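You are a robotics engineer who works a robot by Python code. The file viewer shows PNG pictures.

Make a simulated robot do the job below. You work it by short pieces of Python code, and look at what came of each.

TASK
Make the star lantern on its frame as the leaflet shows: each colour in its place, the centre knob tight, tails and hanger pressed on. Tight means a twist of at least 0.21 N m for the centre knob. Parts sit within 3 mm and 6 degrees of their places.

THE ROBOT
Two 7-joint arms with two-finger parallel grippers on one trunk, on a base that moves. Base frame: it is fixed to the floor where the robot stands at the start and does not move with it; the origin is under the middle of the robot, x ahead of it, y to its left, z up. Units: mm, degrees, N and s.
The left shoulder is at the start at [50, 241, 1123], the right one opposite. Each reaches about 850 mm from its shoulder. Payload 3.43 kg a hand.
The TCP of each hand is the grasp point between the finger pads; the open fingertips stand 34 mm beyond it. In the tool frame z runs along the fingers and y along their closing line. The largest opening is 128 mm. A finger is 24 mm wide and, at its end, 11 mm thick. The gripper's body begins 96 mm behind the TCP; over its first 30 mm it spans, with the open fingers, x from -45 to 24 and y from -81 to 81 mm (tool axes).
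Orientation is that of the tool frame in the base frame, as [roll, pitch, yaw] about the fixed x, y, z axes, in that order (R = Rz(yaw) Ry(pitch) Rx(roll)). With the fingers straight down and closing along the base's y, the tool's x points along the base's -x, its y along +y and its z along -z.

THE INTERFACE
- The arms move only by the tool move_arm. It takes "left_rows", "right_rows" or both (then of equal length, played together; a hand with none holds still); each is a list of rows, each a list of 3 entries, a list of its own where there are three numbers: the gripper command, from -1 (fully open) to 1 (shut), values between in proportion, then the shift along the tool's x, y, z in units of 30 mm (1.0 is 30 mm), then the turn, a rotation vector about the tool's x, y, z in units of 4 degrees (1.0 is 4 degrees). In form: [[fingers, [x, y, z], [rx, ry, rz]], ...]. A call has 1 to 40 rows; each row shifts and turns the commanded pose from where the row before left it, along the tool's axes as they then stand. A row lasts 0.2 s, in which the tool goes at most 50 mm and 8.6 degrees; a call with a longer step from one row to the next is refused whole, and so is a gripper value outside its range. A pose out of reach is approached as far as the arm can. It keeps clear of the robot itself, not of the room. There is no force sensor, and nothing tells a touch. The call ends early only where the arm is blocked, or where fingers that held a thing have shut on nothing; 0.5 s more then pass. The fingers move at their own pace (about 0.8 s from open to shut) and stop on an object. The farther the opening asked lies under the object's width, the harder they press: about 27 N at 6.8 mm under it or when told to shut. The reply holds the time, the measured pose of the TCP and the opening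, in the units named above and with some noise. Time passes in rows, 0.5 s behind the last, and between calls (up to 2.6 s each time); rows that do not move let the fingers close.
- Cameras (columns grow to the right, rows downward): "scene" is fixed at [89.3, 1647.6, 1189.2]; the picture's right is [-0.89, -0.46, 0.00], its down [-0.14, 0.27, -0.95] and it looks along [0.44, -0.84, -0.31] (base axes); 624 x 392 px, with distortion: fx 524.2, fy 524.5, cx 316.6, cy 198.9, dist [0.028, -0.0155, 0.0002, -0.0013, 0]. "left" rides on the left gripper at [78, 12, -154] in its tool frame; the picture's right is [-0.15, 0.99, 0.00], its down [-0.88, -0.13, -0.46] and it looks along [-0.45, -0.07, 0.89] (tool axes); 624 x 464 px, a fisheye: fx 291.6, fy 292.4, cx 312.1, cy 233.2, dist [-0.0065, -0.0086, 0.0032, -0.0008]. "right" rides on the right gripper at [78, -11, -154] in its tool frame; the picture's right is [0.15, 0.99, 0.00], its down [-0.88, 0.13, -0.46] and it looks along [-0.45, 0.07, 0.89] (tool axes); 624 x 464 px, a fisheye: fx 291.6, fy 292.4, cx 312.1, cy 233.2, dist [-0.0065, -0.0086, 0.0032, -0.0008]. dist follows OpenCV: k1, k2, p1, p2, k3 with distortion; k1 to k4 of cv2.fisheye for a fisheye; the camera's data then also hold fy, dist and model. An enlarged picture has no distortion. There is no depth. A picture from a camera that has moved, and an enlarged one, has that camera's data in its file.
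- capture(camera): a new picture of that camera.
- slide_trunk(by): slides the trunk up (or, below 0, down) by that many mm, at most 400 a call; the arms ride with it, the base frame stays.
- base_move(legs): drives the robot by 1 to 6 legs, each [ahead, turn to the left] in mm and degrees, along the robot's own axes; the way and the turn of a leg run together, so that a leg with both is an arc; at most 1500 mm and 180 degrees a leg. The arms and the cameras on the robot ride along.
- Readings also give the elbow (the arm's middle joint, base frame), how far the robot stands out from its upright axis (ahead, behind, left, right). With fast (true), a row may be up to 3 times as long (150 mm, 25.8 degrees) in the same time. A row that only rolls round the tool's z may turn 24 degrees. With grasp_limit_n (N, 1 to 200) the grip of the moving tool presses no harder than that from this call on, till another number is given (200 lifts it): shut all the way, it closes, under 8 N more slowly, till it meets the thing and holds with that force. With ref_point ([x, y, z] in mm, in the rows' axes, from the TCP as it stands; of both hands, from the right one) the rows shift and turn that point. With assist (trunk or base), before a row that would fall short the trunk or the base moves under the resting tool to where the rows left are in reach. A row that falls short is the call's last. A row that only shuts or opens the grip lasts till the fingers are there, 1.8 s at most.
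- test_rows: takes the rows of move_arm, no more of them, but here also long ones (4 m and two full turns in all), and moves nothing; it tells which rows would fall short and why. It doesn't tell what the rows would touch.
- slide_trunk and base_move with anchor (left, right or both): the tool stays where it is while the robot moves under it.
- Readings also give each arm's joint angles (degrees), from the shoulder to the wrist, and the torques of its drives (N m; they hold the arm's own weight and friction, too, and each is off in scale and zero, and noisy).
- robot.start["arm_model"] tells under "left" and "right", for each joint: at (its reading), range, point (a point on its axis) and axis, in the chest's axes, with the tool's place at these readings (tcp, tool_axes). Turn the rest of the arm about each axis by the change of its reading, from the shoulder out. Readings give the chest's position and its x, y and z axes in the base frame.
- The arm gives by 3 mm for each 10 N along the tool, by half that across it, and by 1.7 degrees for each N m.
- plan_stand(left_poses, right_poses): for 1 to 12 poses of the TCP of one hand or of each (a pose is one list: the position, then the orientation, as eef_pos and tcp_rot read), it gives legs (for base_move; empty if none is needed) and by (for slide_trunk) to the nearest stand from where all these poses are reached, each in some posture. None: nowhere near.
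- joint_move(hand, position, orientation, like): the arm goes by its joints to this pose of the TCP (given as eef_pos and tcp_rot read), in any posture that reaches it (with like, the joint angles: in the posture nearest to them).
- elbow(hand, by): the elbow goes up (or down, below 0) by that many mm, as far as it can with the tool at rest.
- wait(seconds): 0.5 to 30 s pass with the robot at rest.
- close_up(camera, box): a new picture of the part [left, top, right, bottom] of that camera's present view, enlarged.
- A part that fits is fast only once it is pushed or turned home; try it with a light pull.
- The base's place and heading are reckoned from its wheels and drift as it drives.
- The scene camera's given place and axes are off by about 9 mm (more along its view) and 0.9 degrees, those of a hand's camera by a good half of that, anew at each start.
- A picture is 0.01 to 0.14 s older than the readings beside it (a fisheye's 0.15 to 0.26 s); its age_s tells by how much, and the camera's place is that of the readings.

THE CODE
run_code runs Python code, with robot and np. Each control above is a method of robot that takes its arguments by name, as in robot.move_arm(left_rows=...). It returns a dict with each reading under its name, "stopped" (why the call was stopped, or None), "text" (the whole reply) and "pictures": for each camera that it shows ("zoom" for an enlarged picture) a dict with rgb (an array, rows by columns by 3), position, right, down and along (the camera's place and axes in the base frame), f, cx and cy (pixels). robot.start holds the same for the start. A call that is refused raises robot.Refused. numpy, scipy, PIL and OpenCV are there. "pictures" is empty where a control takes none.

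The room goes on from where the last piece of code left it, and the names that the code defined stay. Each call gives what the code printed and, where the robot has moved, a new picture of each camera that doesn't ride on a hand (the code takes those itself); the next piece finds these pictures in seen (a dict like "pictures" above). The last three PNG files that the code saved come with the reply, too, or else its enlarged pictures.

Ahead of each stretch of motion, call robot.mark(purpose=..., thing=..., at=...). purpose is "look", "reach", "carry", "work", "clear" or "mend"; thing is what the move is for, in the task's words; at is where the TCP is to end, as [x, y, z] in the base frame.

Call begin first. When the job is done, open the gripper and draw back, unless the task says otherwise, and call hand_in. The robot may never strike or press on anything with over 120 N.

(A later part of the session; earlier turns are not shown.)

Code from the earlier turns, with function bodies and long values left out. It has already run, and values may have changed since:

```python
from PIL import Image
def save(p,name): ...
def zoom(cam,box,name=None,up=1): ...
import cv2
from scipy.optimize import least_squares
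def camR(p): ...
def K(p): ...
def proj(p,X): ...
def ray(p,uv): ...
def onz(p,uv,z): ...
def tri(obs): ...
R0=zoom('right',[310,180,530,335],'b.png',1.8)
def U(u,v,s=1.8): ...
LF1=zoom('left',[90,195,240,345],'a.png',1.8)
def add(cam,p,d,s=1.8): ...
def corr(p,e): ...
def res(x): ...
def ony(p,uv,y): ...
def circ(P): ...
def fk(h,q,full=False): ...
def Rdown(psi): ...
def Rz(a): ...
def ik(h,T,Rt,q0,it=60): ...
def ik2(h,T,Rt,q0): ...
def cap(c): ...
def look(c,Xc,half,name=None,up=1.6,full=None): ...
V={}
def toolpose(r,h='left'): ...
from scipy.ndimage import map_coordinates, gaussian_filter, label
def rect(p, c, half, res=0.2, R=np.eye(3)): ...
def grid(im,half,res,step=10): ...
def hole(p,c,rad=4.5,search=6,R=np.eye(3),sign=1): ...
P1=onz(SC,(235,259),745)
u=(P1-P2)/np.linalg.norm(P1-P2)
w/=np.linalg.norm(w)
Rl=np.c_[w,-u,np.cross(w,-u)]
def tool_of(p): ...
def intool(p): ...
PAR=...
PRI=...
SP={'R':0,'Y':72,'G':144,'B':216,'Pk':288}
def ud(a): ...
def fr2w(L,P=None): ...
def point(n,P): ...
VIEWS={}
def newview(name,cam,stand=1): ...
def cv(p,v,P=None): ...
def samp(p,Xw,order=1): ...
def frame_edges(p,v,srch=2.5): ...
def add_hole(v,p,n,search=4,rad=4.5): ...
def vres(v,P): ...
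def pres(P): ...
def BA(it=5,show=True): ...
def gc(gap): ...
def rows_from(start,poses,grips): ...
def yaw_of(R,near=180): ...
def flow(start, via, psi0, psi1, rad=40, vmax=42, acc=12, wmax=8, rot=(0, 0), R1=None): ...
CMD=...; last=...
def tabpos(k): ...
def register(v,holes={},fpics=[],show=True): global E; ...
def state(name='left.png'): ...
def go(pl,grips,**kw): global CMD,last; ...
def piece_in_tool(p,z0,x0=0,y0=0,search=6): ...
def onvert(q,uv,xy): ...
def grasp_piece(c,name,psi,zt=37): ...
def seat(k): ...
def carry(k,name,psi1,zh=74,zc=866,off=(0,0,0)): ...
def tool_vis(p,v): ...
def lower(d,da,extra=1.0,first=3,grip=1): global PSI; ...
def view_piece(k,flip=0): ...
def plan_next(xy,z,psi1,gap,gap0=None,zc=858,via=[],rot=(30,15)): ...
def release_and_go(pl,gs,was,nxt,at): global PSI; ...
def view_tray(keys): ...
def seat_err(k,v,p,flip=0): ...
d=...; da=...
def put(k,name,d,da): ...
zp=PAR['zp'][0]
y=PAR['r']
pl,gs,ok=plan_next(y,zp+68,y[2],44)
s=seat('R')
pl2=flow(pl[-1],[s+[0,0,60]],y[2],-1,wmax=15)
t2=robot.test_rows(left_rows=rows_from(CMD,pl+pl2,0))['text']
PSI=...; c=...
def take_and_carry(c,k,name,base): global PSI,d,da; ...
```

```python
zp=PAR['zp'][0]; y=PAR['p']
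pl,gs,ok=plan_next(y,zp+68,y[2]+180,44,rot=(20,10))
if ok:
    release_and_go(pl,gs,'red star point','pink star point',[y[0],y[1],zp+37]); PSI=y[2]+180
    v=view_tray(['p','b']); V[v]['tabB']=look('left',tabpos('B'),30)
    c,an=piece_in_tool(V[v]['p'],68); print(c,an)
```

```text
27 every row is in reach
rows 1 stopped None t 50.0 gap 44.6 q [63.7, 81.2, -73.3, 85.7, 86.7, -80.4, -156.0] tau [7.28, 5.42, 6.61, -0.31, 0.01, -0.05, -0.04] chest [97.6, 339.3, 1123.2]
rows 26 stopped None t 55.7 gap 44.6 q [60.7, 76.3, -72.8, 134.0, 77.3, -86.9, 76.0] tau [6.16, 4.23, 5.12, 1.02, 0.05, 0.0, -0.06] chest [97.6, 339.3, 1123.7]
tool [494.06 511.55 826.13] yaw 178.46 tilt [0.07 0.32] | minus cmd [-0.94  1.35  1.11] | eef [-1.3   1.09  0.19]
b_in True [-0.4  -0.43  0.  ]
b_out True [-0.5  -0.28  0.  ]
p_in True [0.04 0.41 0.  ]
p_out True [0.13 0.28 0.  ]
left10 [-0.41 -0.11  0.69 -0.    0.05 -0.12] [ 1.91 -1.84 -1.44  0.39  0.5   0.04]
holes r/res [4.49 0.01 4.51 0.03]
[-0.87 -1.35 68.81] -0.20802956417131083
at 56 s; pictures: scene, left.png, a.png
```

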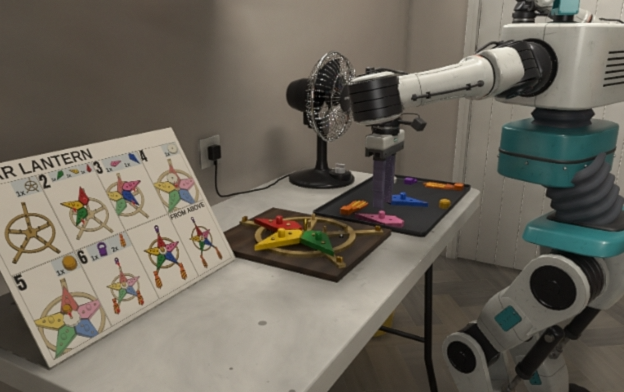

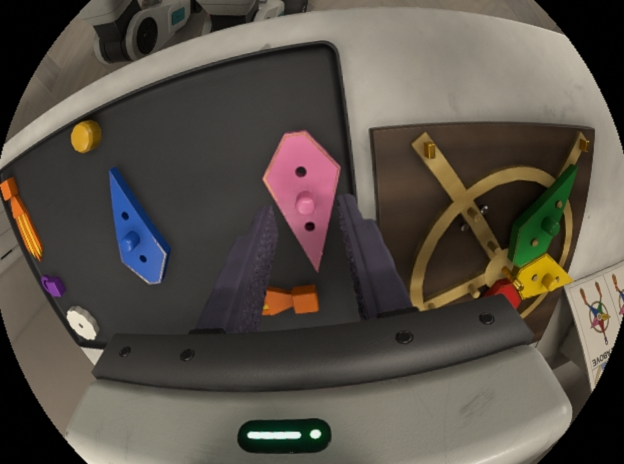

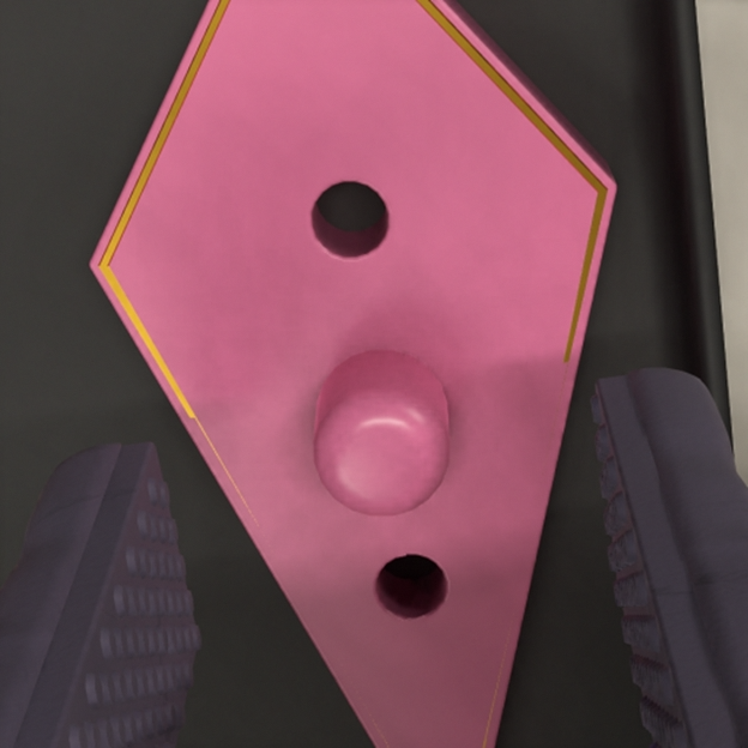

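```python
take_and_carry(c,'Pk','pink',108)
```

```text
rows 5 stopped None t 58.0 gap 14.5 q [56.6, 75.3, -75.2, 132.2, 71.8, -82.6, 76.0] tau [6.25, 5.0, 5.14, 1.48, 0.09, -0.07, -0.01] chest [97.7, 339.3, 1123.7]
holes r/res [4.51 0.02 4.51 0.06]
[-0.78  0.13 36.65] -0.367384281283443
14 every row is in reach
rows 14 stopped None t 61.1 gap 14.5 q [60.0, 84.2, -66.8, 104.7, 85.2, -84.4, -32.8] tau [6.94, 6.45, 6.75, 0.44, -0.01, -0.01, 0.0] chest [97.6, 339.3, 1123.7]
tool [618.52 641.36 837.7 ] yaw 106.59 tilt [-0.01  0.22] | minus cmd [-2.11 -0.42 -0.03] | eef [ 0.17 -0.58 -0.13]
left11 284 0.1544314189380422 [ 0.58  0.81 -1.58 -0.04  0.01  0.02] [600.03 707.81  -0.9  763.53]
holes r/res [4.52 0.03 4.54 0.09]
in hand [-0.7   0.2  36.32] -0.4555560066207042 to seat [  0.47   1.94 -27.68] turn 0.06784869087880452
at 61 s; pictures: scene, left.png, a.png, b.png
```

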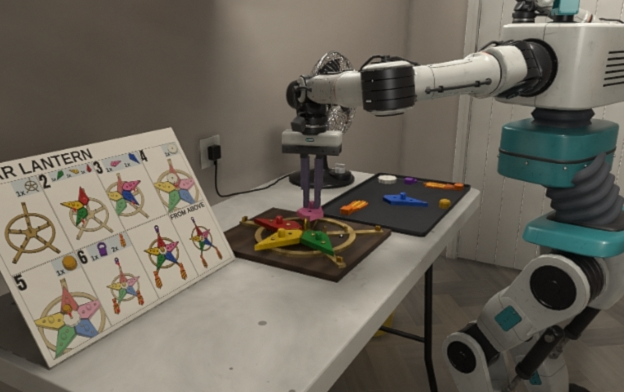

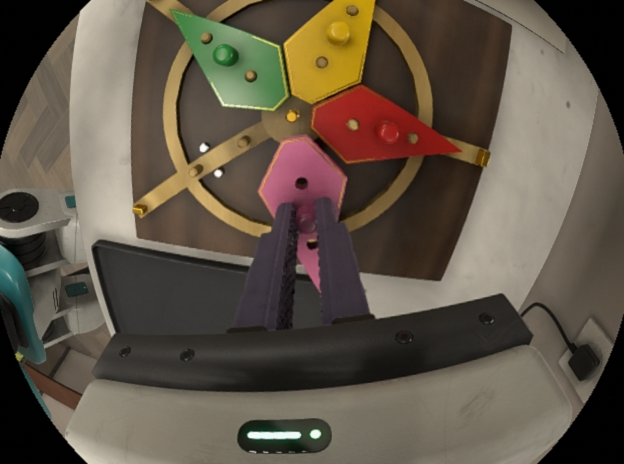

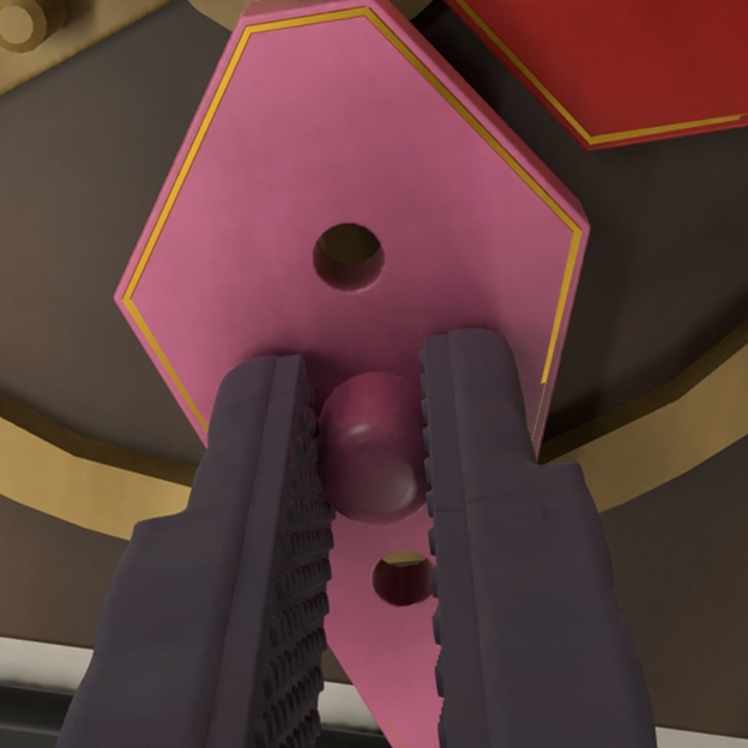

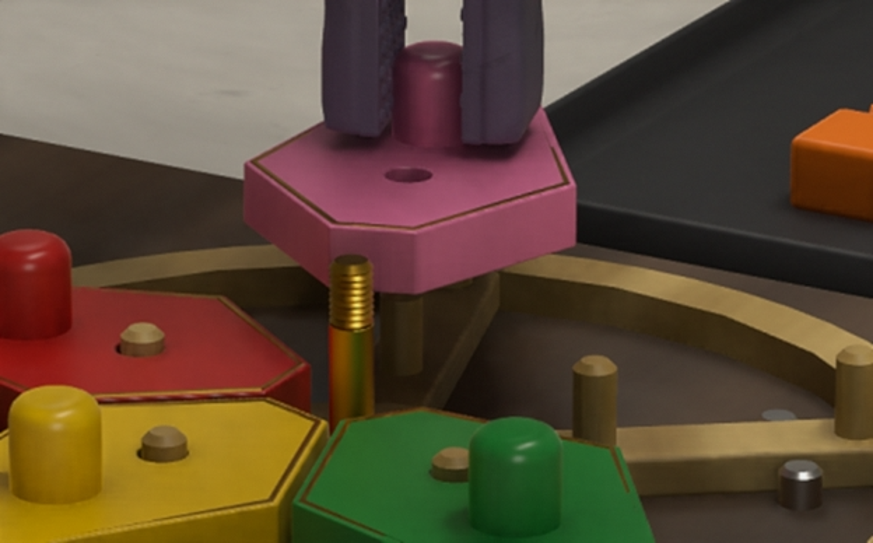

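```python
def draw(p,q,curves,name,up=1.8,col=(0,255,255)):
    im=cv2.resize(p['rgb'],None,fx=up,fy=up,interpolation=cv2.INTER_CUBIC)
    for C in curves:
        uv=(proj(q,np.array(C))+.5)*up-.5
        if np.abs(uv).max()<1e4: cv2.polylines(im,[np.round(uv*16).astype(np.int32)],True,col,1,cv2.LINE_AA,4)
    if name: Image.fromarray(im).save(name)
    return im
AN=np.arange(0,360,10.)
def fcurves():
    C=[fr2w(ud(a)*r_+[0,0,16]+ud(AN)*2.4) for a in SP.values() for r_ in(44,92)]
    return C+[fr2w([0,0,37]+ud(AN)*3),fr2w(ud(np.arange(0,360,3.))*112)]
V['left11']['bolt']=look('left',fr2w([0,0,20]),55); V['left11']['tabR']=look('left',tabpos('R'),30);V['left11']['tabB']=look('left',tabpos('B'),30)
for k in VIEWS: PRI['N'+k]=(np.zeros(6),[.6,.6,.6,.08,.08,.08])
BA(3,False)
p=V['left11']['bolt']; draw(p,cv(p,'left11'),fcurves(),'a.png'); d,da=seat_err('Pk','left11',V['left11']['piece'],180)
```

```text
holes r/res [4.52 0.03 4.53 0.09]
in hand [-0.74  0.11 36.41] -0.450102452559366 to seat [  0.46   1.92 -27.83] turn 0.07296279011029583
at 61 s; pictures: a.png
```

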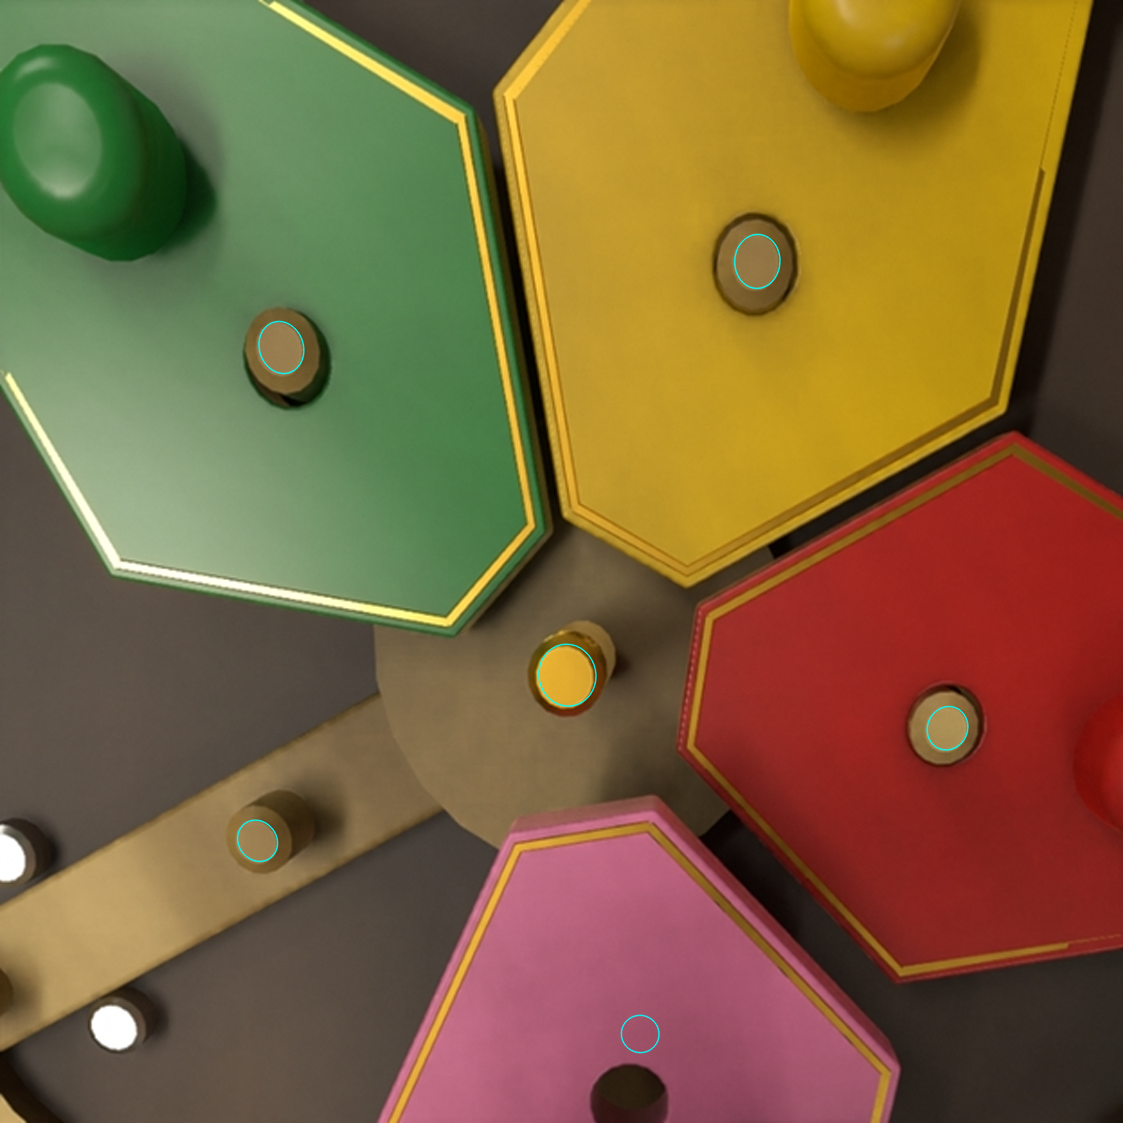

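```python
put('Pk','pink',d+[0,0,0.5],da)
```

```text
rows 6 stopped None t 62.6 gap 14.5 q [57.2, 83.5, -68.3, 103.3, 83.8, -80.2, -33.3] tau [5.27, 6.64, 4.9, -0.14, 0.03, -0.08, -0.08] chest [96.5, 340.2, 1123.1]
tool [619.89 642.79 812.32] yaw 106.69 tilt [0.15 0.15] | minus cmd [-1.2  -0.9   2.43] | eef [-0.79  0.21  2.31]
at 63 s; pictures: scene, left.png, a.png, b.png
```

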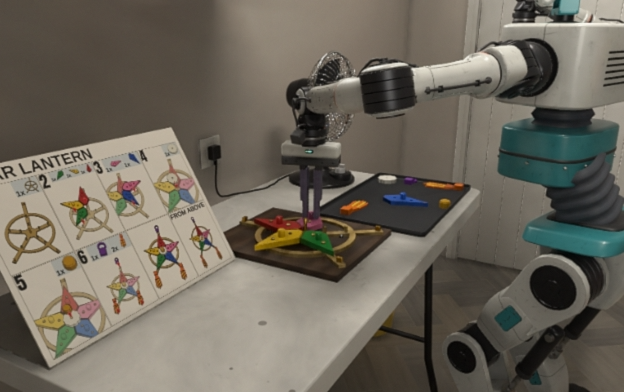

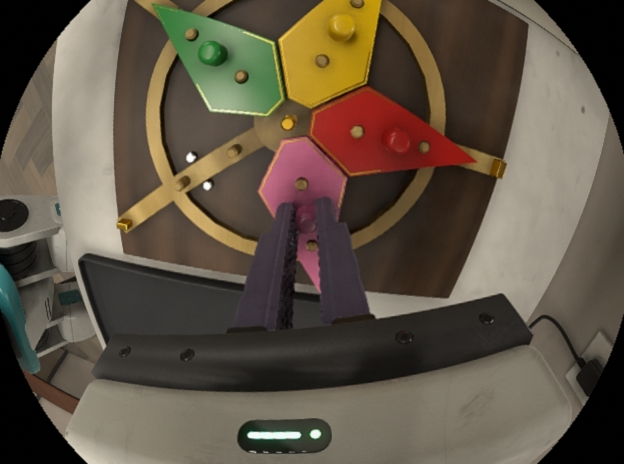

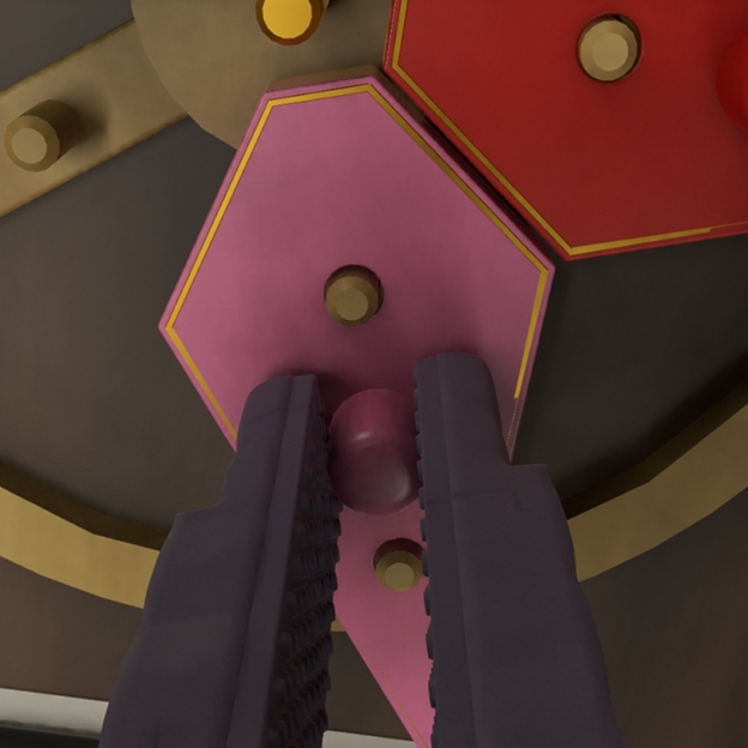

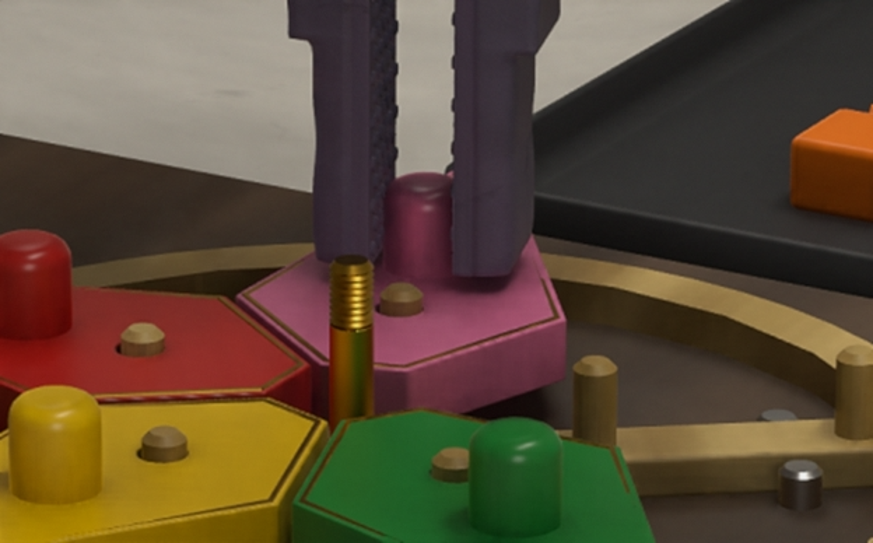

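```python
zp=PAR['zp'][0]; y=PAR['b']
pl,gs,ok=plan_next(y,zp+68,y[2],44,rot=(20,10))
if ok:
    release_and_go(pl,gs,'pink star point','blue star point',[y[0],y[1],zp+37]); PSI=y[2]
    v=view_tray(['b','ros']); V[v]['knob']=look('left',[397,303,755],35); V[v]['t2']=look('left',[425,140,750],65); V[v]['han']=look('left',[560,130,752],40)
    c,an=piece_in_tool(V[v]['b'],68); print(c,an)
    if np.abs(c-[0,0,68]).max()<4 and abs(an)<1.5: take_and_carry(c,'B','blue',216)
```

```text
15 every row is in reach
rows 1 stopped None t 63.8 gap 44.5 q [57.0, 83.6, -68.5, 103.3, 83.7, -79.8, -33.3] tau [6.34, 6.86, 6.16, 0.53, 0.12, -0.14, -0.02] chest [96.9, 340.5, 1122.9]
rows 14 stopped None t 67.1 gap 44.5 q [65.9, 39.1, -75.2, 118.3, 73.2, -97.8, 95.7] tau [10.16, 1.51, 5.86, 1.36, 0.02, 0.04, -0.05] chest [96.9, 340.5, 1122.7]
tool [497.74 338.05 824.22] yaw 179.68 tilt [ 0.08 -0.08] | minus cmd [-2.32  1.28 -0.58] | eef [-1.76  0.43 -0.9 ]
b_in True [ 0.16 -0.    0.  ]
b_out True [0.15 0.11 0.  ]
rosette True [-0.42 -0.22  0.  ]
left12 [-0.1  -0.1   0.03 -0.    0.03 -0.1 ] [ 1.87 -1.82 -1.39  0.4   0.5   0.02]
holes r/res [4.52 0.03 4.61 0.05]
[-2.42 -1.13 67.52] -0.1011668843843397
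rows 5 stopped None t 68.8 gap 14.5 q [63.0, 38.9, -77.2, 116.0, 69.3, -94.7, 93.9] tau [10.3, 0.95, 5.86, 1.92, 0.06, -0.07, 0.02] chest [96.9, 340.5, 1122.7]
holes r/res [4.51 0.03 4.65 0.04]
[ 1.57  0.13 36.97] 0.04344708902455282
14 every row is in reach
rows 14 stopped None t 72.1 gap 14.5 q [54.9, 100.1, -68.5, 119.6, 88.5, -75.8, 76.3] tau [3.73, 7.08, 5.89, -0.35, 0.19, 0.0, -0.06] chest [98.2, 339.0, 1121.9]
tool [543.9  671.33 839.39] yaw 215.00 tilt [0.08 0.15] | minus cmd [-1.04  3.62  1.97] | eef [-0.63  2.99  0.18]
left13 127 0.13874475297115468 [-0.19 -0.52 -0.03  0.06 -0.02  0.04] [600.13 707.95  -0.91 763.69]
holes r/res [4.56 0.02 4.5  0.04]
in hand [ 1.72  0.17 37.04] -0.09173861954807565 to seat [  2.52  -1.24 -26.37] turn 0.03673997666405171
at 72 s; pictures: scene, left.png, a.png, b.png
```

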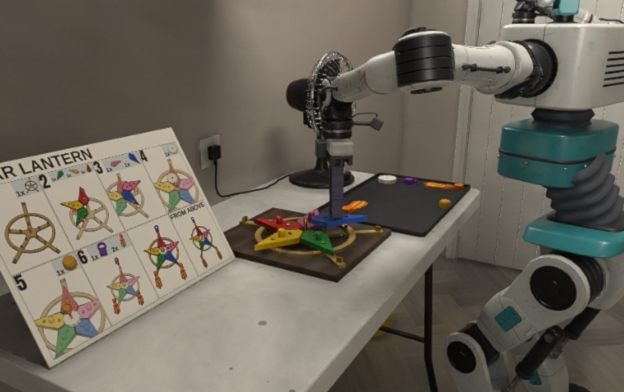

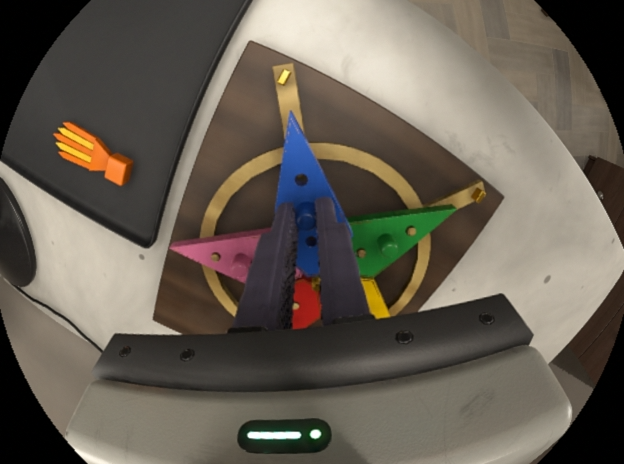

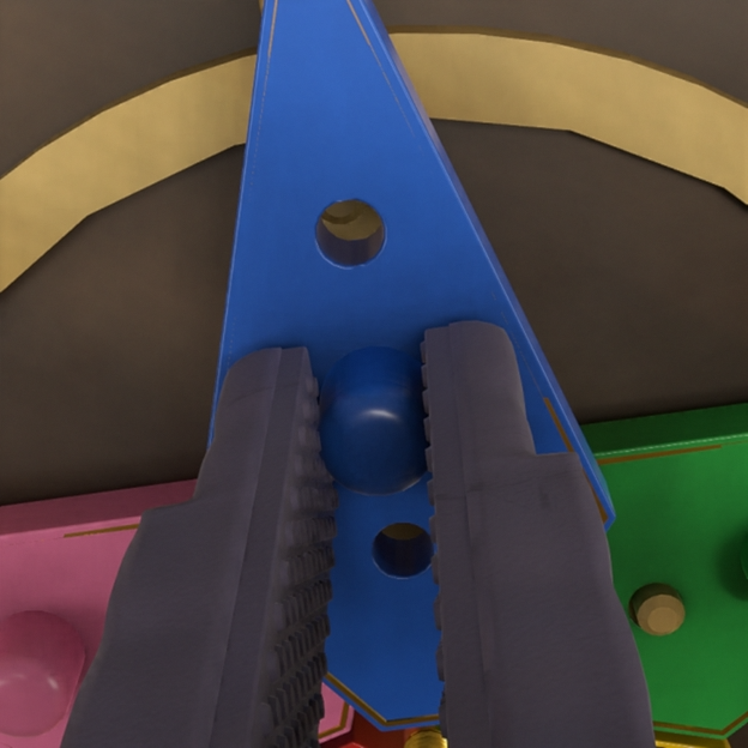

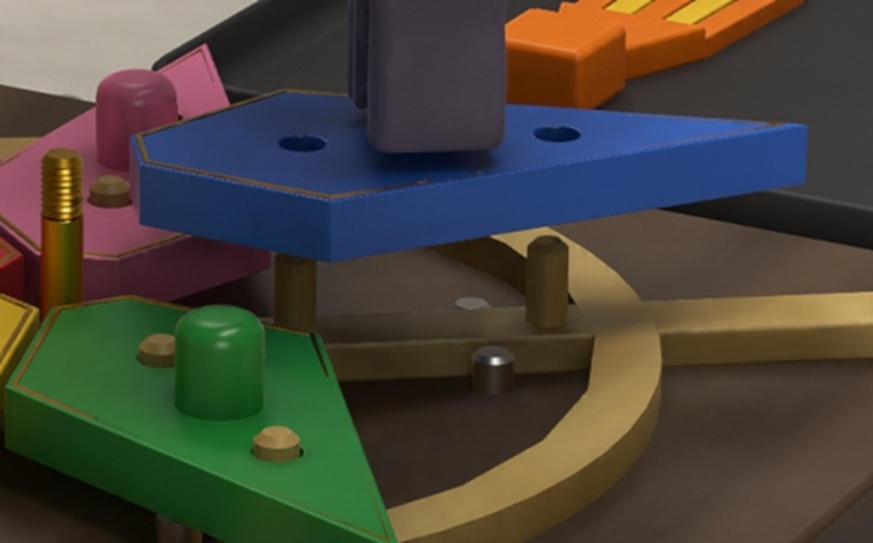

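```python
V['left13']['tabB']=look('left',tabpos('B'),30); V['left13']['t1']=look('left',[595,475,750],70)
robot.mark(purpose='carry',thing='blue star point',at=(CMD[0]+d).tolist())
go([(CMD[0]+[d[0],d[1],-7],Rdown(PSI))],1)
d,da=view_piece('B')
if np.hypot(*d[:2])<2.0:
    robot.mark(purpose='carry',thing='blue star point',at=(CMD[0]+d).tolist()); lower(d,da,extra=0.3,first=1.5)
    t,R=state(); look('left',t+R@[0,0,37],60,'a.png',1.2); look('scene',seat('B')+[0,0,15],80,'b.png',1.4)
```

```text
rows 1 stopped None t 72.7 gap 14.5 q [54.3, 99.2, -69.0, 119.1, 87.7, -75.0, 76.7] tau [3.85, 6.8, 5.87, -0.16, -0.01, -0.03, 0.03] chest [98.3, 339.1, 1121.9]
tool [547.08 670.59 831.98] yaw 215.04 tilt [-0.1   0.01] | minus cmd [-0.37  4.12  1.56] | eef [-2.46  2.42  0.08]
left14 126 0.15518806011961558 [ 0.2  -0.44 -1.74  0.    0.    0.07] [600.36 708.09  -0.95 763.73]
holes r/res [4.56 0.03 4.51 0.04]
in hand [ 1.82  0.33 36.77] -0.04456705760892013 to seat [  0.56  -0.46 -20.83] turn 0.030051739627509733
rows 5 stopped None t 73.9 gap 14.5 q [52.5, 97.8, -70.6, 118.0, 85.7, -72.3, 77.3] tau [3.51, 4.98, 5.16, 0.11, 0.24, 0.85, -0.05] chest [96.6, 338.7, 1121.9]
tool [547.02 667.67 813.78] yaw 215.06 tilt [-0.12  0.22] | minus cmd [-0.99  1.65  4.49] | eef [-1.82  0.88  2.71]
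at 74 s; pictures: scene, left.png, a.png, b.png
```

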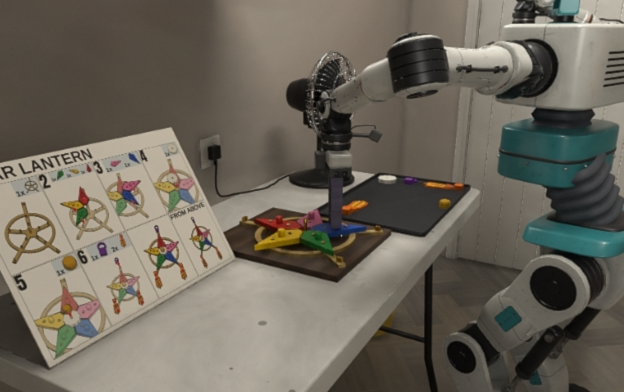

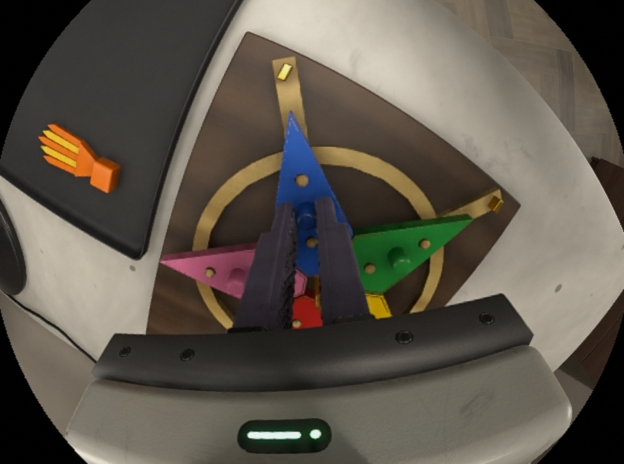

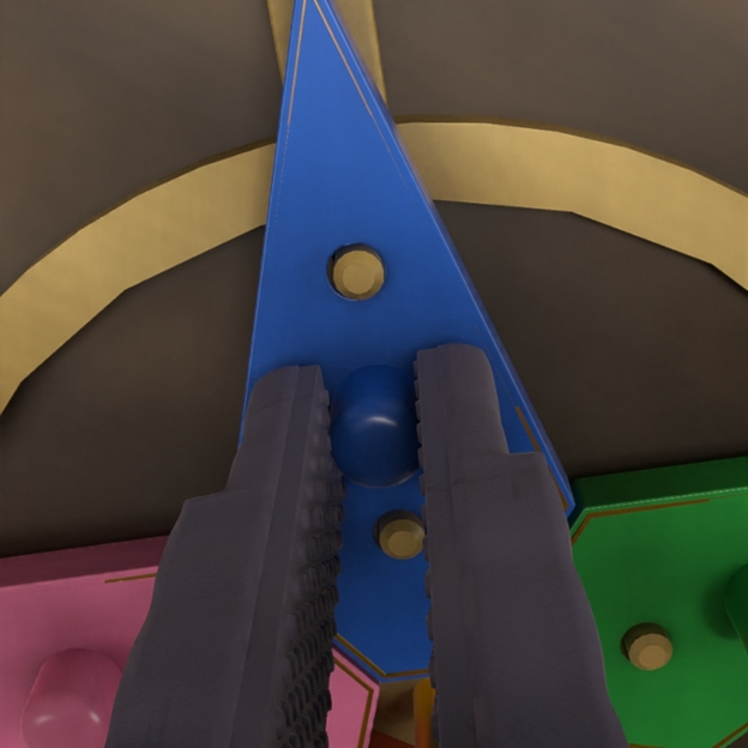

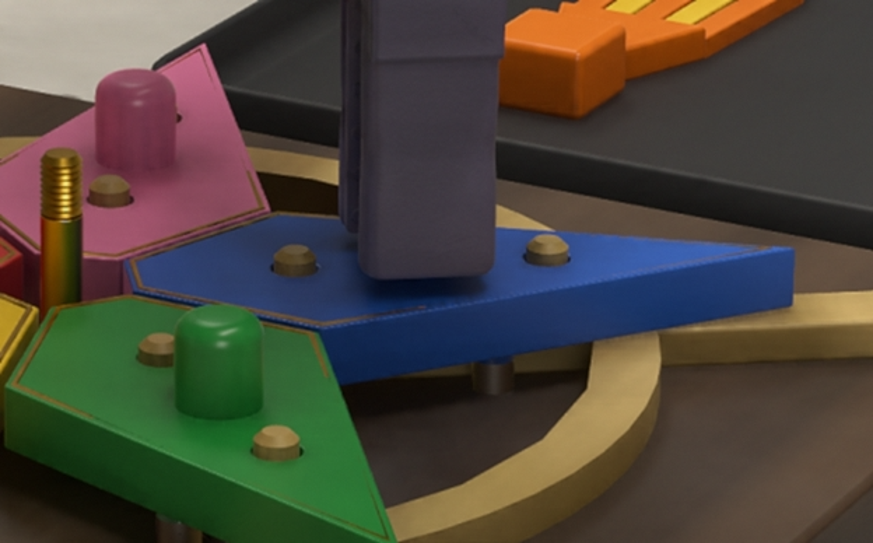

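```python
q=cv(V['left3']['ros'],'left3'); ro=PAR['ros']; print(ro,PAR['zp'])
im=grid(rect(q,ro,36,0.1)[0],36,0.1); Image.fromarray(im).save('a.png')
A_=np.arange(0,360,1.); rs_=np.arange(20,34,0.05); col,_=samp(q,ro+ud(A_)[:,None]*rs_[None,:,None]); rr_=rs_[np.nanargmin(gaussian_filter(np.nan_to_num(col.mean(2)),(0,3),order=(0,1)),1)]
for n in (8,9,10,11,12):
    z=((rr_-rr_.mean())*np.exp(1j*n*np.radians(A_))).mean(); print(n,abs(z),np.degrees(np.angle(z))/n)
print(np.percentile(rr_,[3,50,90]))
ims=[]
for v in ['left6','left8','left12','right1']:
    ims.append(grid(rect(cv(V[v]['knob'],v),[395,305,765],28,0.1)[0],28,0.1))
Image.fromarray(np.vstack([np.hstack(ims[:2]),np.hstack(ims[2:])])).save('b.png')
KS=look('scene',[395,305,755],30,'c.png')
```

```text
[614.99 153.75 757.21] [757.16]
8 0.00951913775997374 21.203478386565074
9 0.009100919418843301 -6.3939713352712175
10 0.529477705254693 -16.104400981275525
11 0.017370739434213824 -8.904358923241878
12 0.009904439720966246 3.6915517003178024
[26.55 28.15 28.85]
at 74 s; pictures: a.png, b.png, c.png
```

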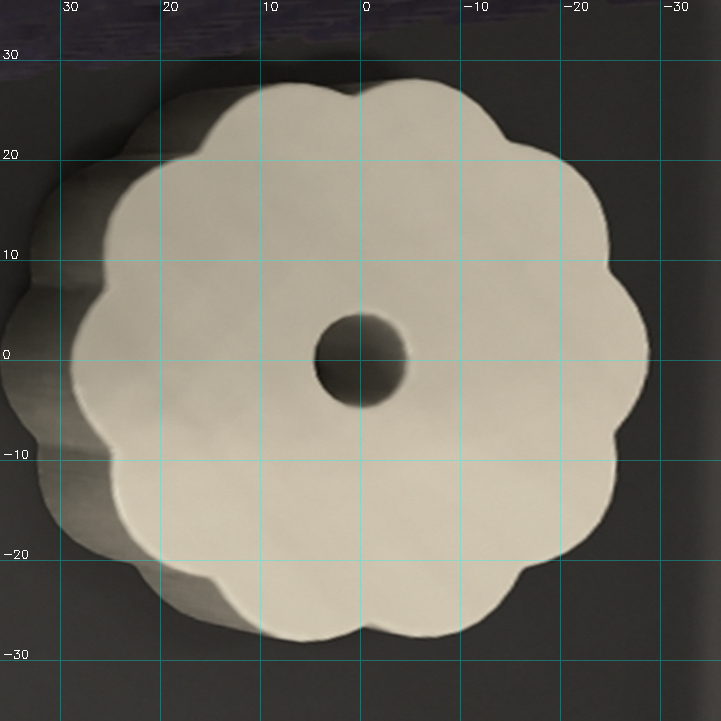

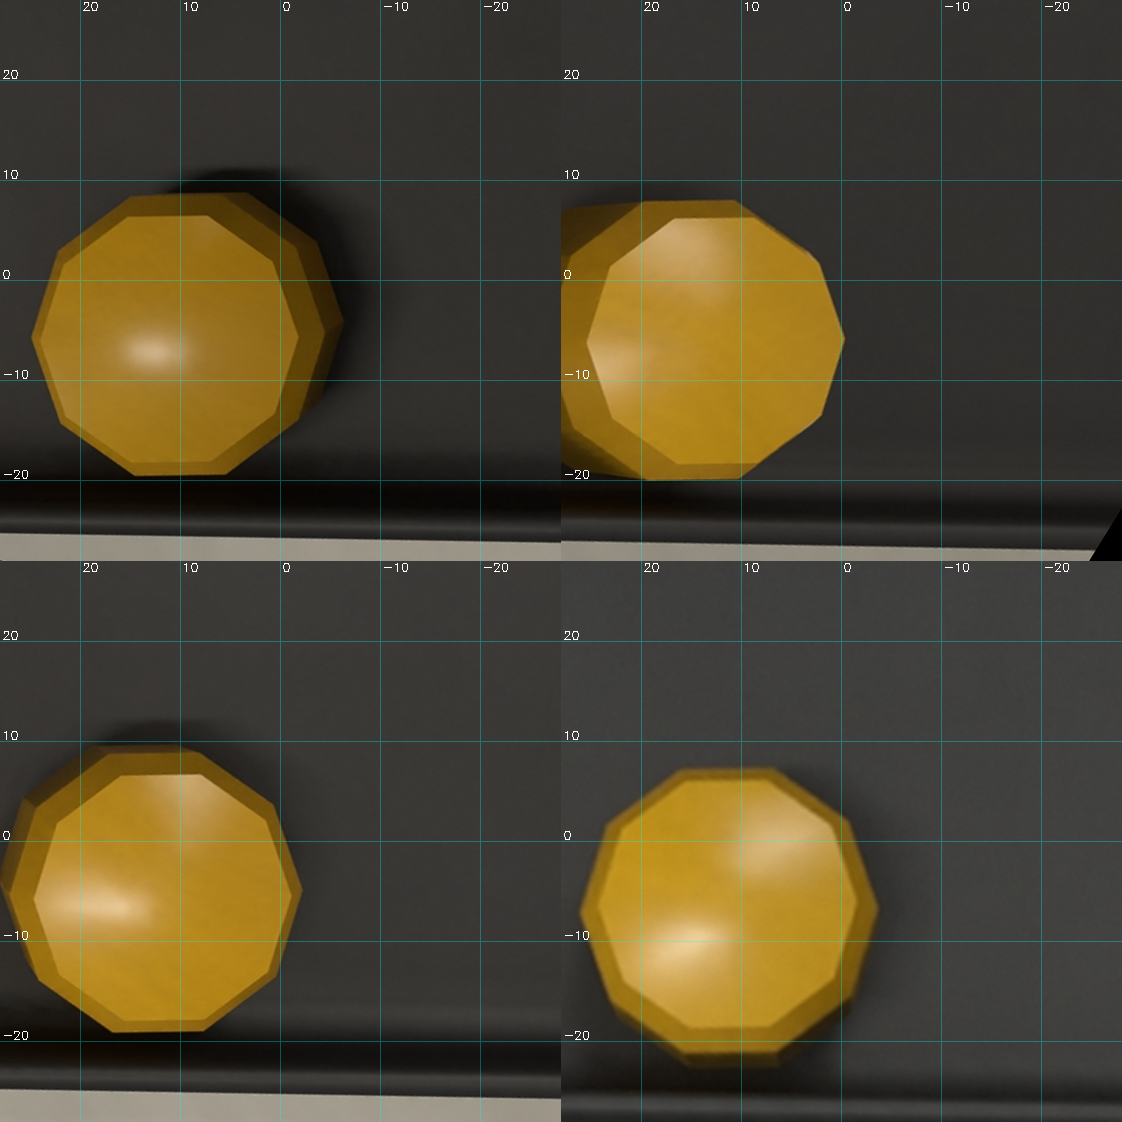

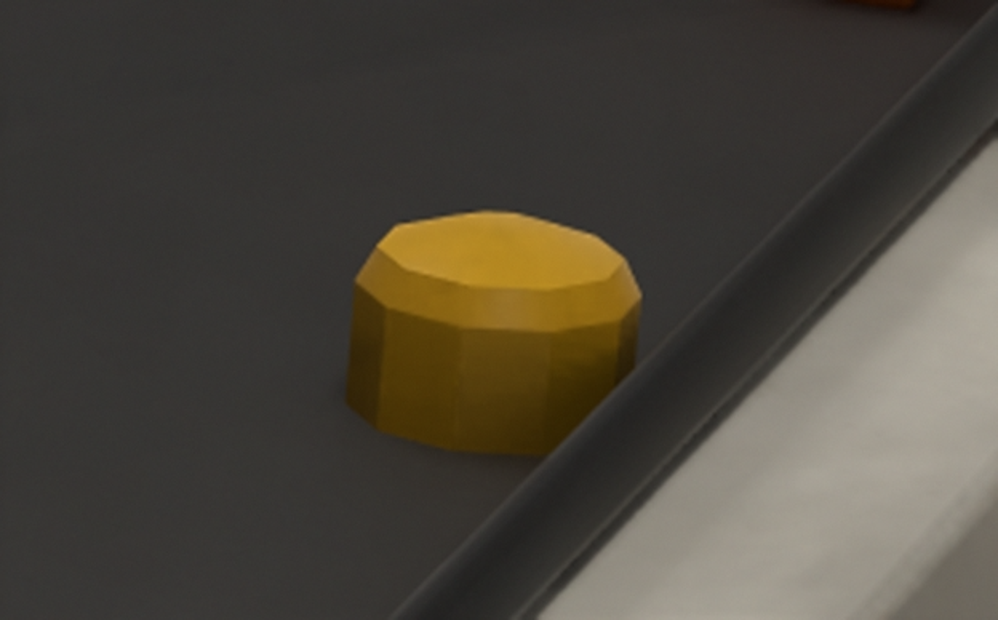

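```python
ims=[]
for v in ['left3','right1']:
    ims.append(grid(rect(cv(V[v]['ros'],v),[615,150,755],70,0.25)[0],70,0.25))
ims.append(grid(rect(cv(R0,'right0'),[615,150,755],70,0.25)[0],70,0.25)); ims.append(grid(rect(cv(LF1,'left0'),[615,150,755],70,0.25)[0],70,0.25))
im=np.vstack([np.hstack(ims[:2]),np.hstack(ims[2:])]); Image.fromarray((255*(im/255.)**0.6).astype(np.uint8)).save('a.png')
p=zoom('scene',[150,205,215,255])
qq=corr(p,np.array([10.39,-2.39,-4,.23,-.08,-.42]))
Image.fromarray(rect(qq,P1-u*100+w*74,(28,70),0.12,Rl)[0]).save('b.png')
q=cv(KS,'scene'); kxy=[389.2,316.5]
print('knob top',onvert(q,U(501,250,1.6),kxy),'cham',onvert(q,U(357,281,1.6),kxy),'bot',onvert(q,U(346,401,1.6),kxy))
print('knob tri',tri([(cv(V[v]['knob'],v),proj(cv(V[v]['knob'],v),[395+a,305+b,765])) for v,a,b in[('left6',-5.8,11.05),('left8',-6.05,12.55),('left12',-5.6,11.75),('right1',-6.2,11.4)]]))
```

```text
knob top [388.87 316.42 763.27] cham [403.15 320.01 758.53] bot [403.28 320.05 744.89]
knob tri (array([389.05, 316.45, 763.22]), [0.02, 0.13, 0.12, 0.03])
at 74 s; pictures: a.png, b.png
```

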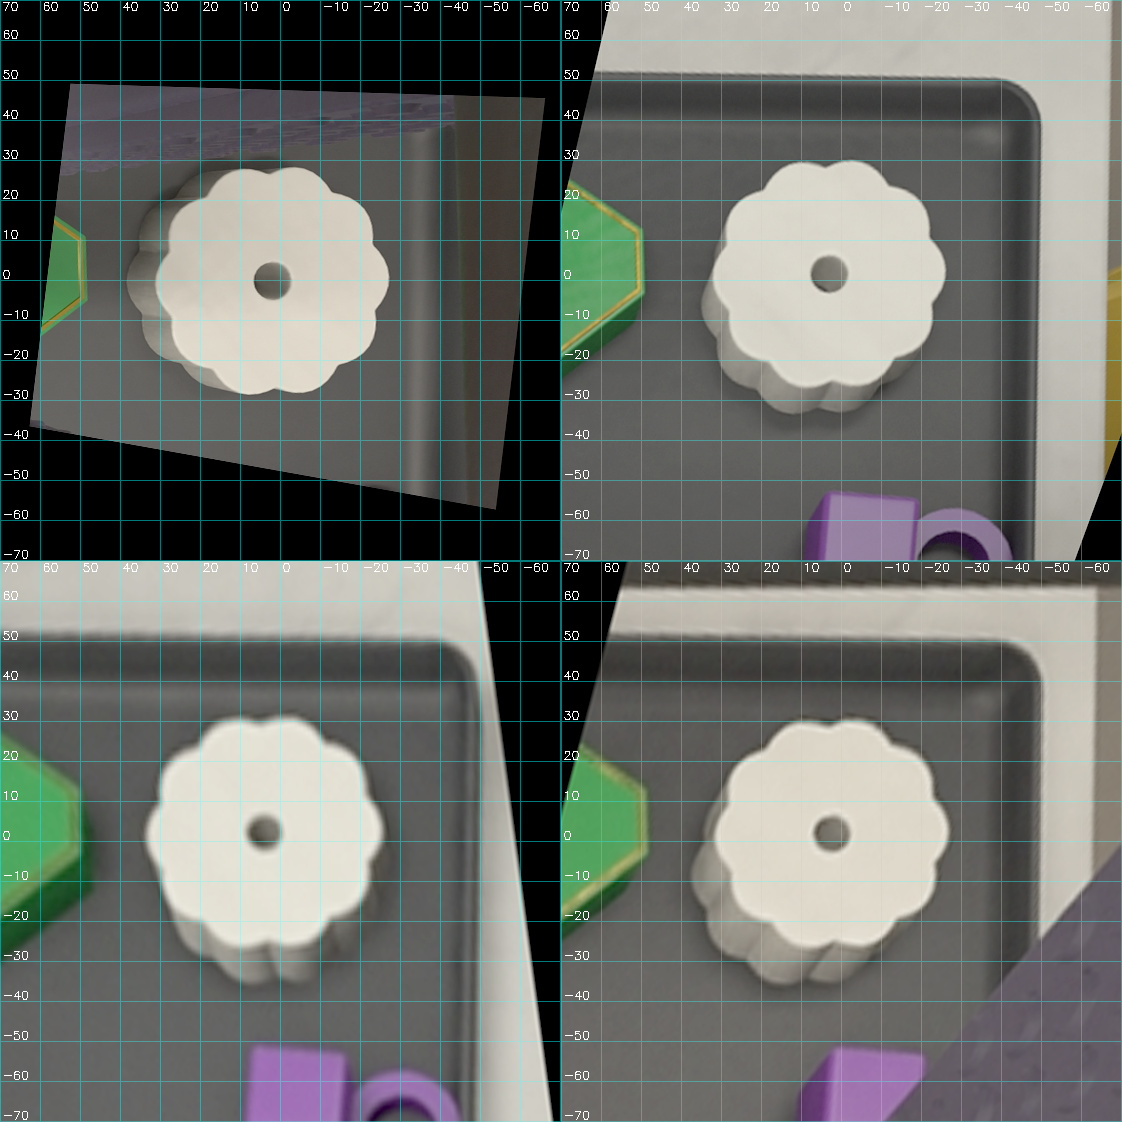

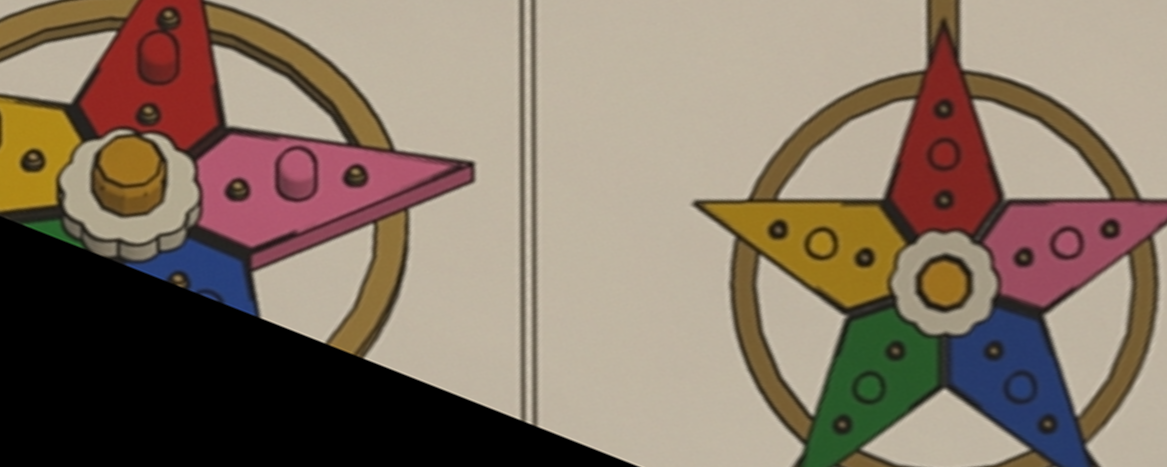

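```python
ro=PAR['ros']
pl,gs,ok=plan_next(ro+[1.5,0,0],ro[2]+34+12,199.9,66,gap0=44,rot=(20,10))
if ok:
    release_and_go(pl,gs,'blue star point','white centre rosette',[ro[0],ro[1],ro[2]+27]); PSI=199.9
    v=view_tray(['ros']); V[v]['han']=look('left',[548,140,752],40,'b.png',1.2); V[v]['t2']=look('left',[425,140,750],65)
```

```text
19 every row is in reach
rows 1 stopped None t 74.7 gap 44.3 q [52.4, 97.5, -70.7, 118.0, 85.4, -72.2, 77.6] tau [4.02, 7.13, 5.73, 0.22, 0.05, 0.01, 0.02] chest [98.1, 340.2, 1122.2]
rows 18 stopped None t 78.7 gap 66.3 q [74.0, 1.5, -77.0, 54.9, 69.8, -91.0, 91.9] tau [14.46, -1.11, 4.95, 2.02, 0.06, -0.01, 0.0] chest [98.2, 339.9, 1122.8]
tool [616.35 155.39 803.85] yaw 200.00 tilt [-0.1  0.3] | minus cmd [-0.14  1.64  0.64] | eef [ 0.31  0.85 -0.41]
rosette True [ 0.06 -0.52  0.  ]
left15 [ 0.26  0.01  0.01 -0.    0.02  0.  ] [ 2.11 -1.86 -1.91  0.39  0.48  0.08]
at 79 s; pictures: scene, left.png, a.png, b.png
```

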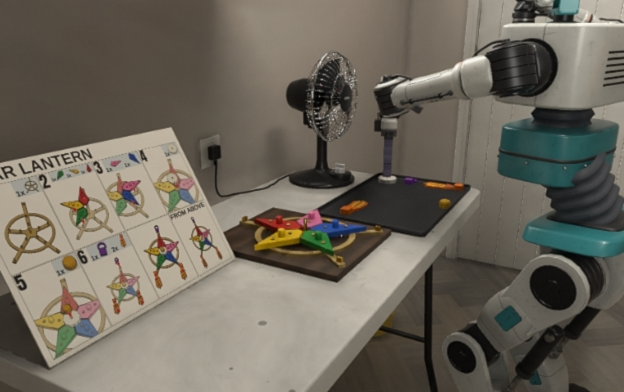

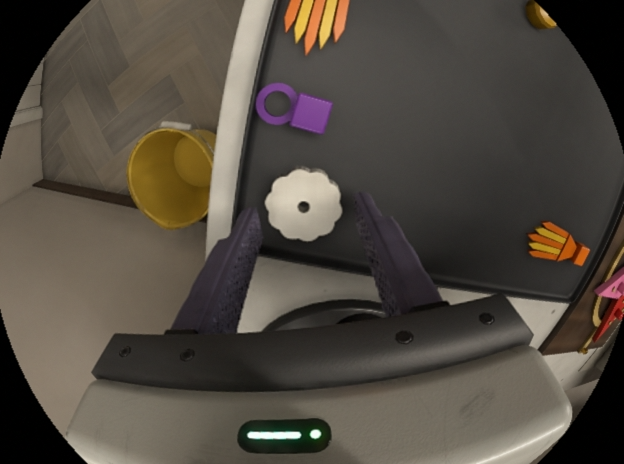

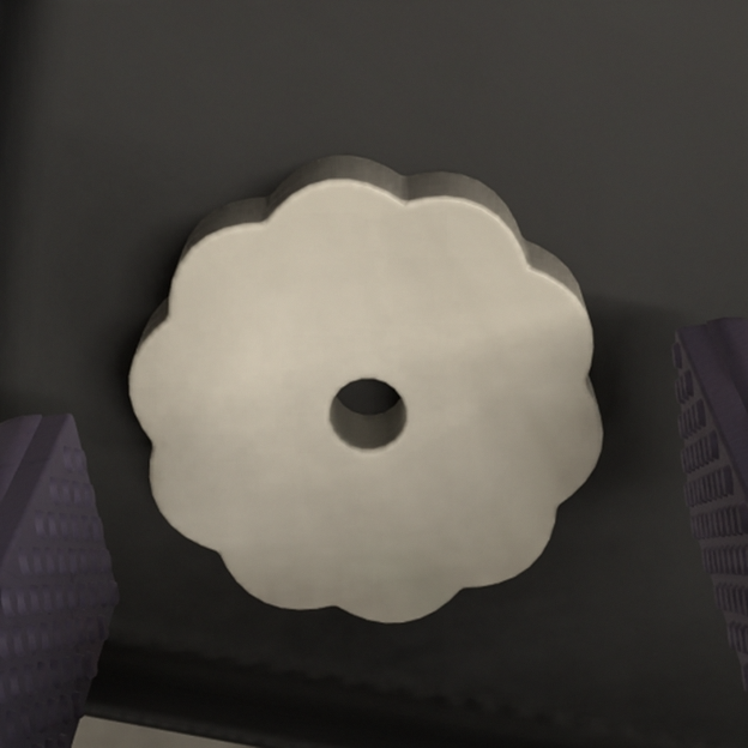

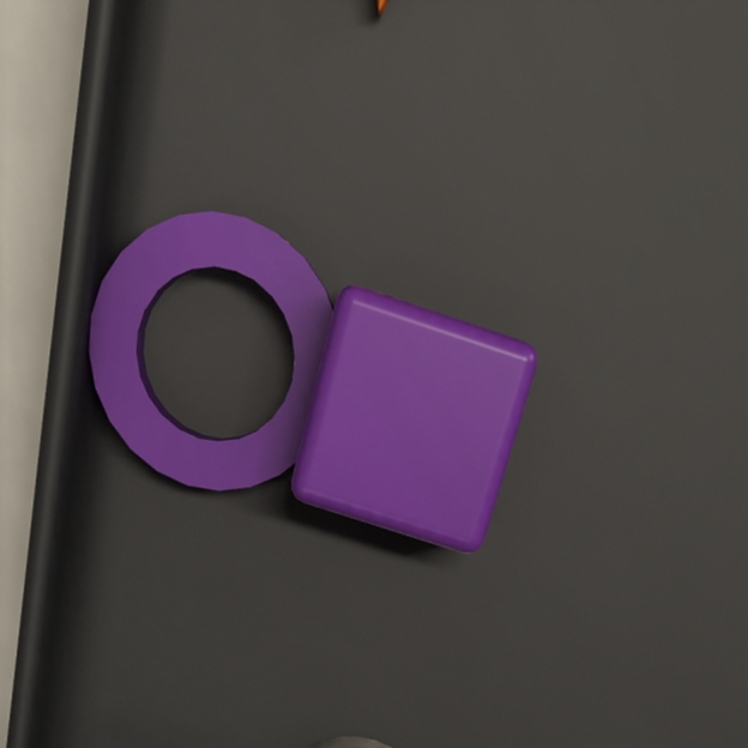

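```python
def ros_fit(p,c0,shape=None,fixz=False,search=5):
    q=intool(p); h=hole(q,c0,4.6,search); c0=h[0]
    A_=np.arange(0,360,1.); rs_=np.arange(23,32,0.04); col,uv=samp(q,c0+ud(A_)[:,None]*rs_[None,:,None]); gr=gaussian_filter(np.nan_to_num(col.mean(2)),(0,3),order=(0,1)); j=gr.argmin(1); px=uv[np.arange(360),j]
    keep=(np.abs((A_+18)%36-18)<14); px=px[keep]; hp=proj(q,c0)
    def f(x):
        z=c0[2] if fixz else x[2]; rho,a=shape if shape is not None else x[4:6]
        P_=onz(q,px,z)[:,:2]-x[:2]; C_=ud(x[3]+np.arange(0,360,36.))[:,:2]*rho
        return np.r_[np.linalg.norm(P_[:,None]-C_,axis=2).min(1)-a]
    s=least_squares(f,[*c0,0,18,11],loss='cauchy',f_scale=.08)
    hc=onz(q,hp,s.x[2]); print('rosette',s.x,'med',np.median(np.abs(s.fun)).round(3),'hole',hc,np.round(h[1:3],2)); return hc,s.x
p=V[v]['ros']; t,R=tool_vis(p,v); c=R.T@(np.r_[PAR['ros'][:2],PAR['zp']]-t); print(c,PAR['ros'],PAR['zp'])
c,x_=ros_fit(p,c,fixz=True); RSH=x_[4:6]
tgt=CMD[0]+R@(c-[0,0,27]); robot.mark(purpose='reach',thing='white centre rosette',at=tgt.tolist())
pl=flow(CMD,[tgt],PSI,PSI-x_[3],acc=8); PSI-=x_[3]; go(pl+[pl[-1]],[gc(66)]*len(pl)+[1])
t,R=state(); p=look('left',t+R@[0,0,27],42,'a.png',1.2); c,x_=ros_fit(p,np.array([0,0,27.]),RSH); look('scene',PAR['ros'],60,'b.png',1.3);
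```

```text
[ 1.93 -1.84 46.75] [615.04 153.6  757.11] [757.09]
rosette [ 1.94 -1.87 54.78  0.02 19.03  9.87] med 0.024 hole [-1.2  -2.47 54.78] [4.63 0.02]
rows 5 stopped None t 81.0 gap 54.5 q [71.8, 0.4, -77.5, 52.0, 68.2, -88.2, 90.1] tau [12.01, -1.18, 3.27, 1.35, 0.08, 0.19, -0.02] chest [97.7, 340.1, 1122.8]
tool [618.44 153.12 779.69] yaw 199.61 tilt [ 0.15 -0.05] | minus cmd [0.03 1.13 4.28] | eef [-0.72 -0.49  1.79]
rosette [ 3.27  0.34 21.64 -0.34 18.   11.  ] med 0.034 hole [ 3.24  0.33 21.64] [4.78 0.03]
at 81 s; pictures: scene, left.png, a.png, b.png
```

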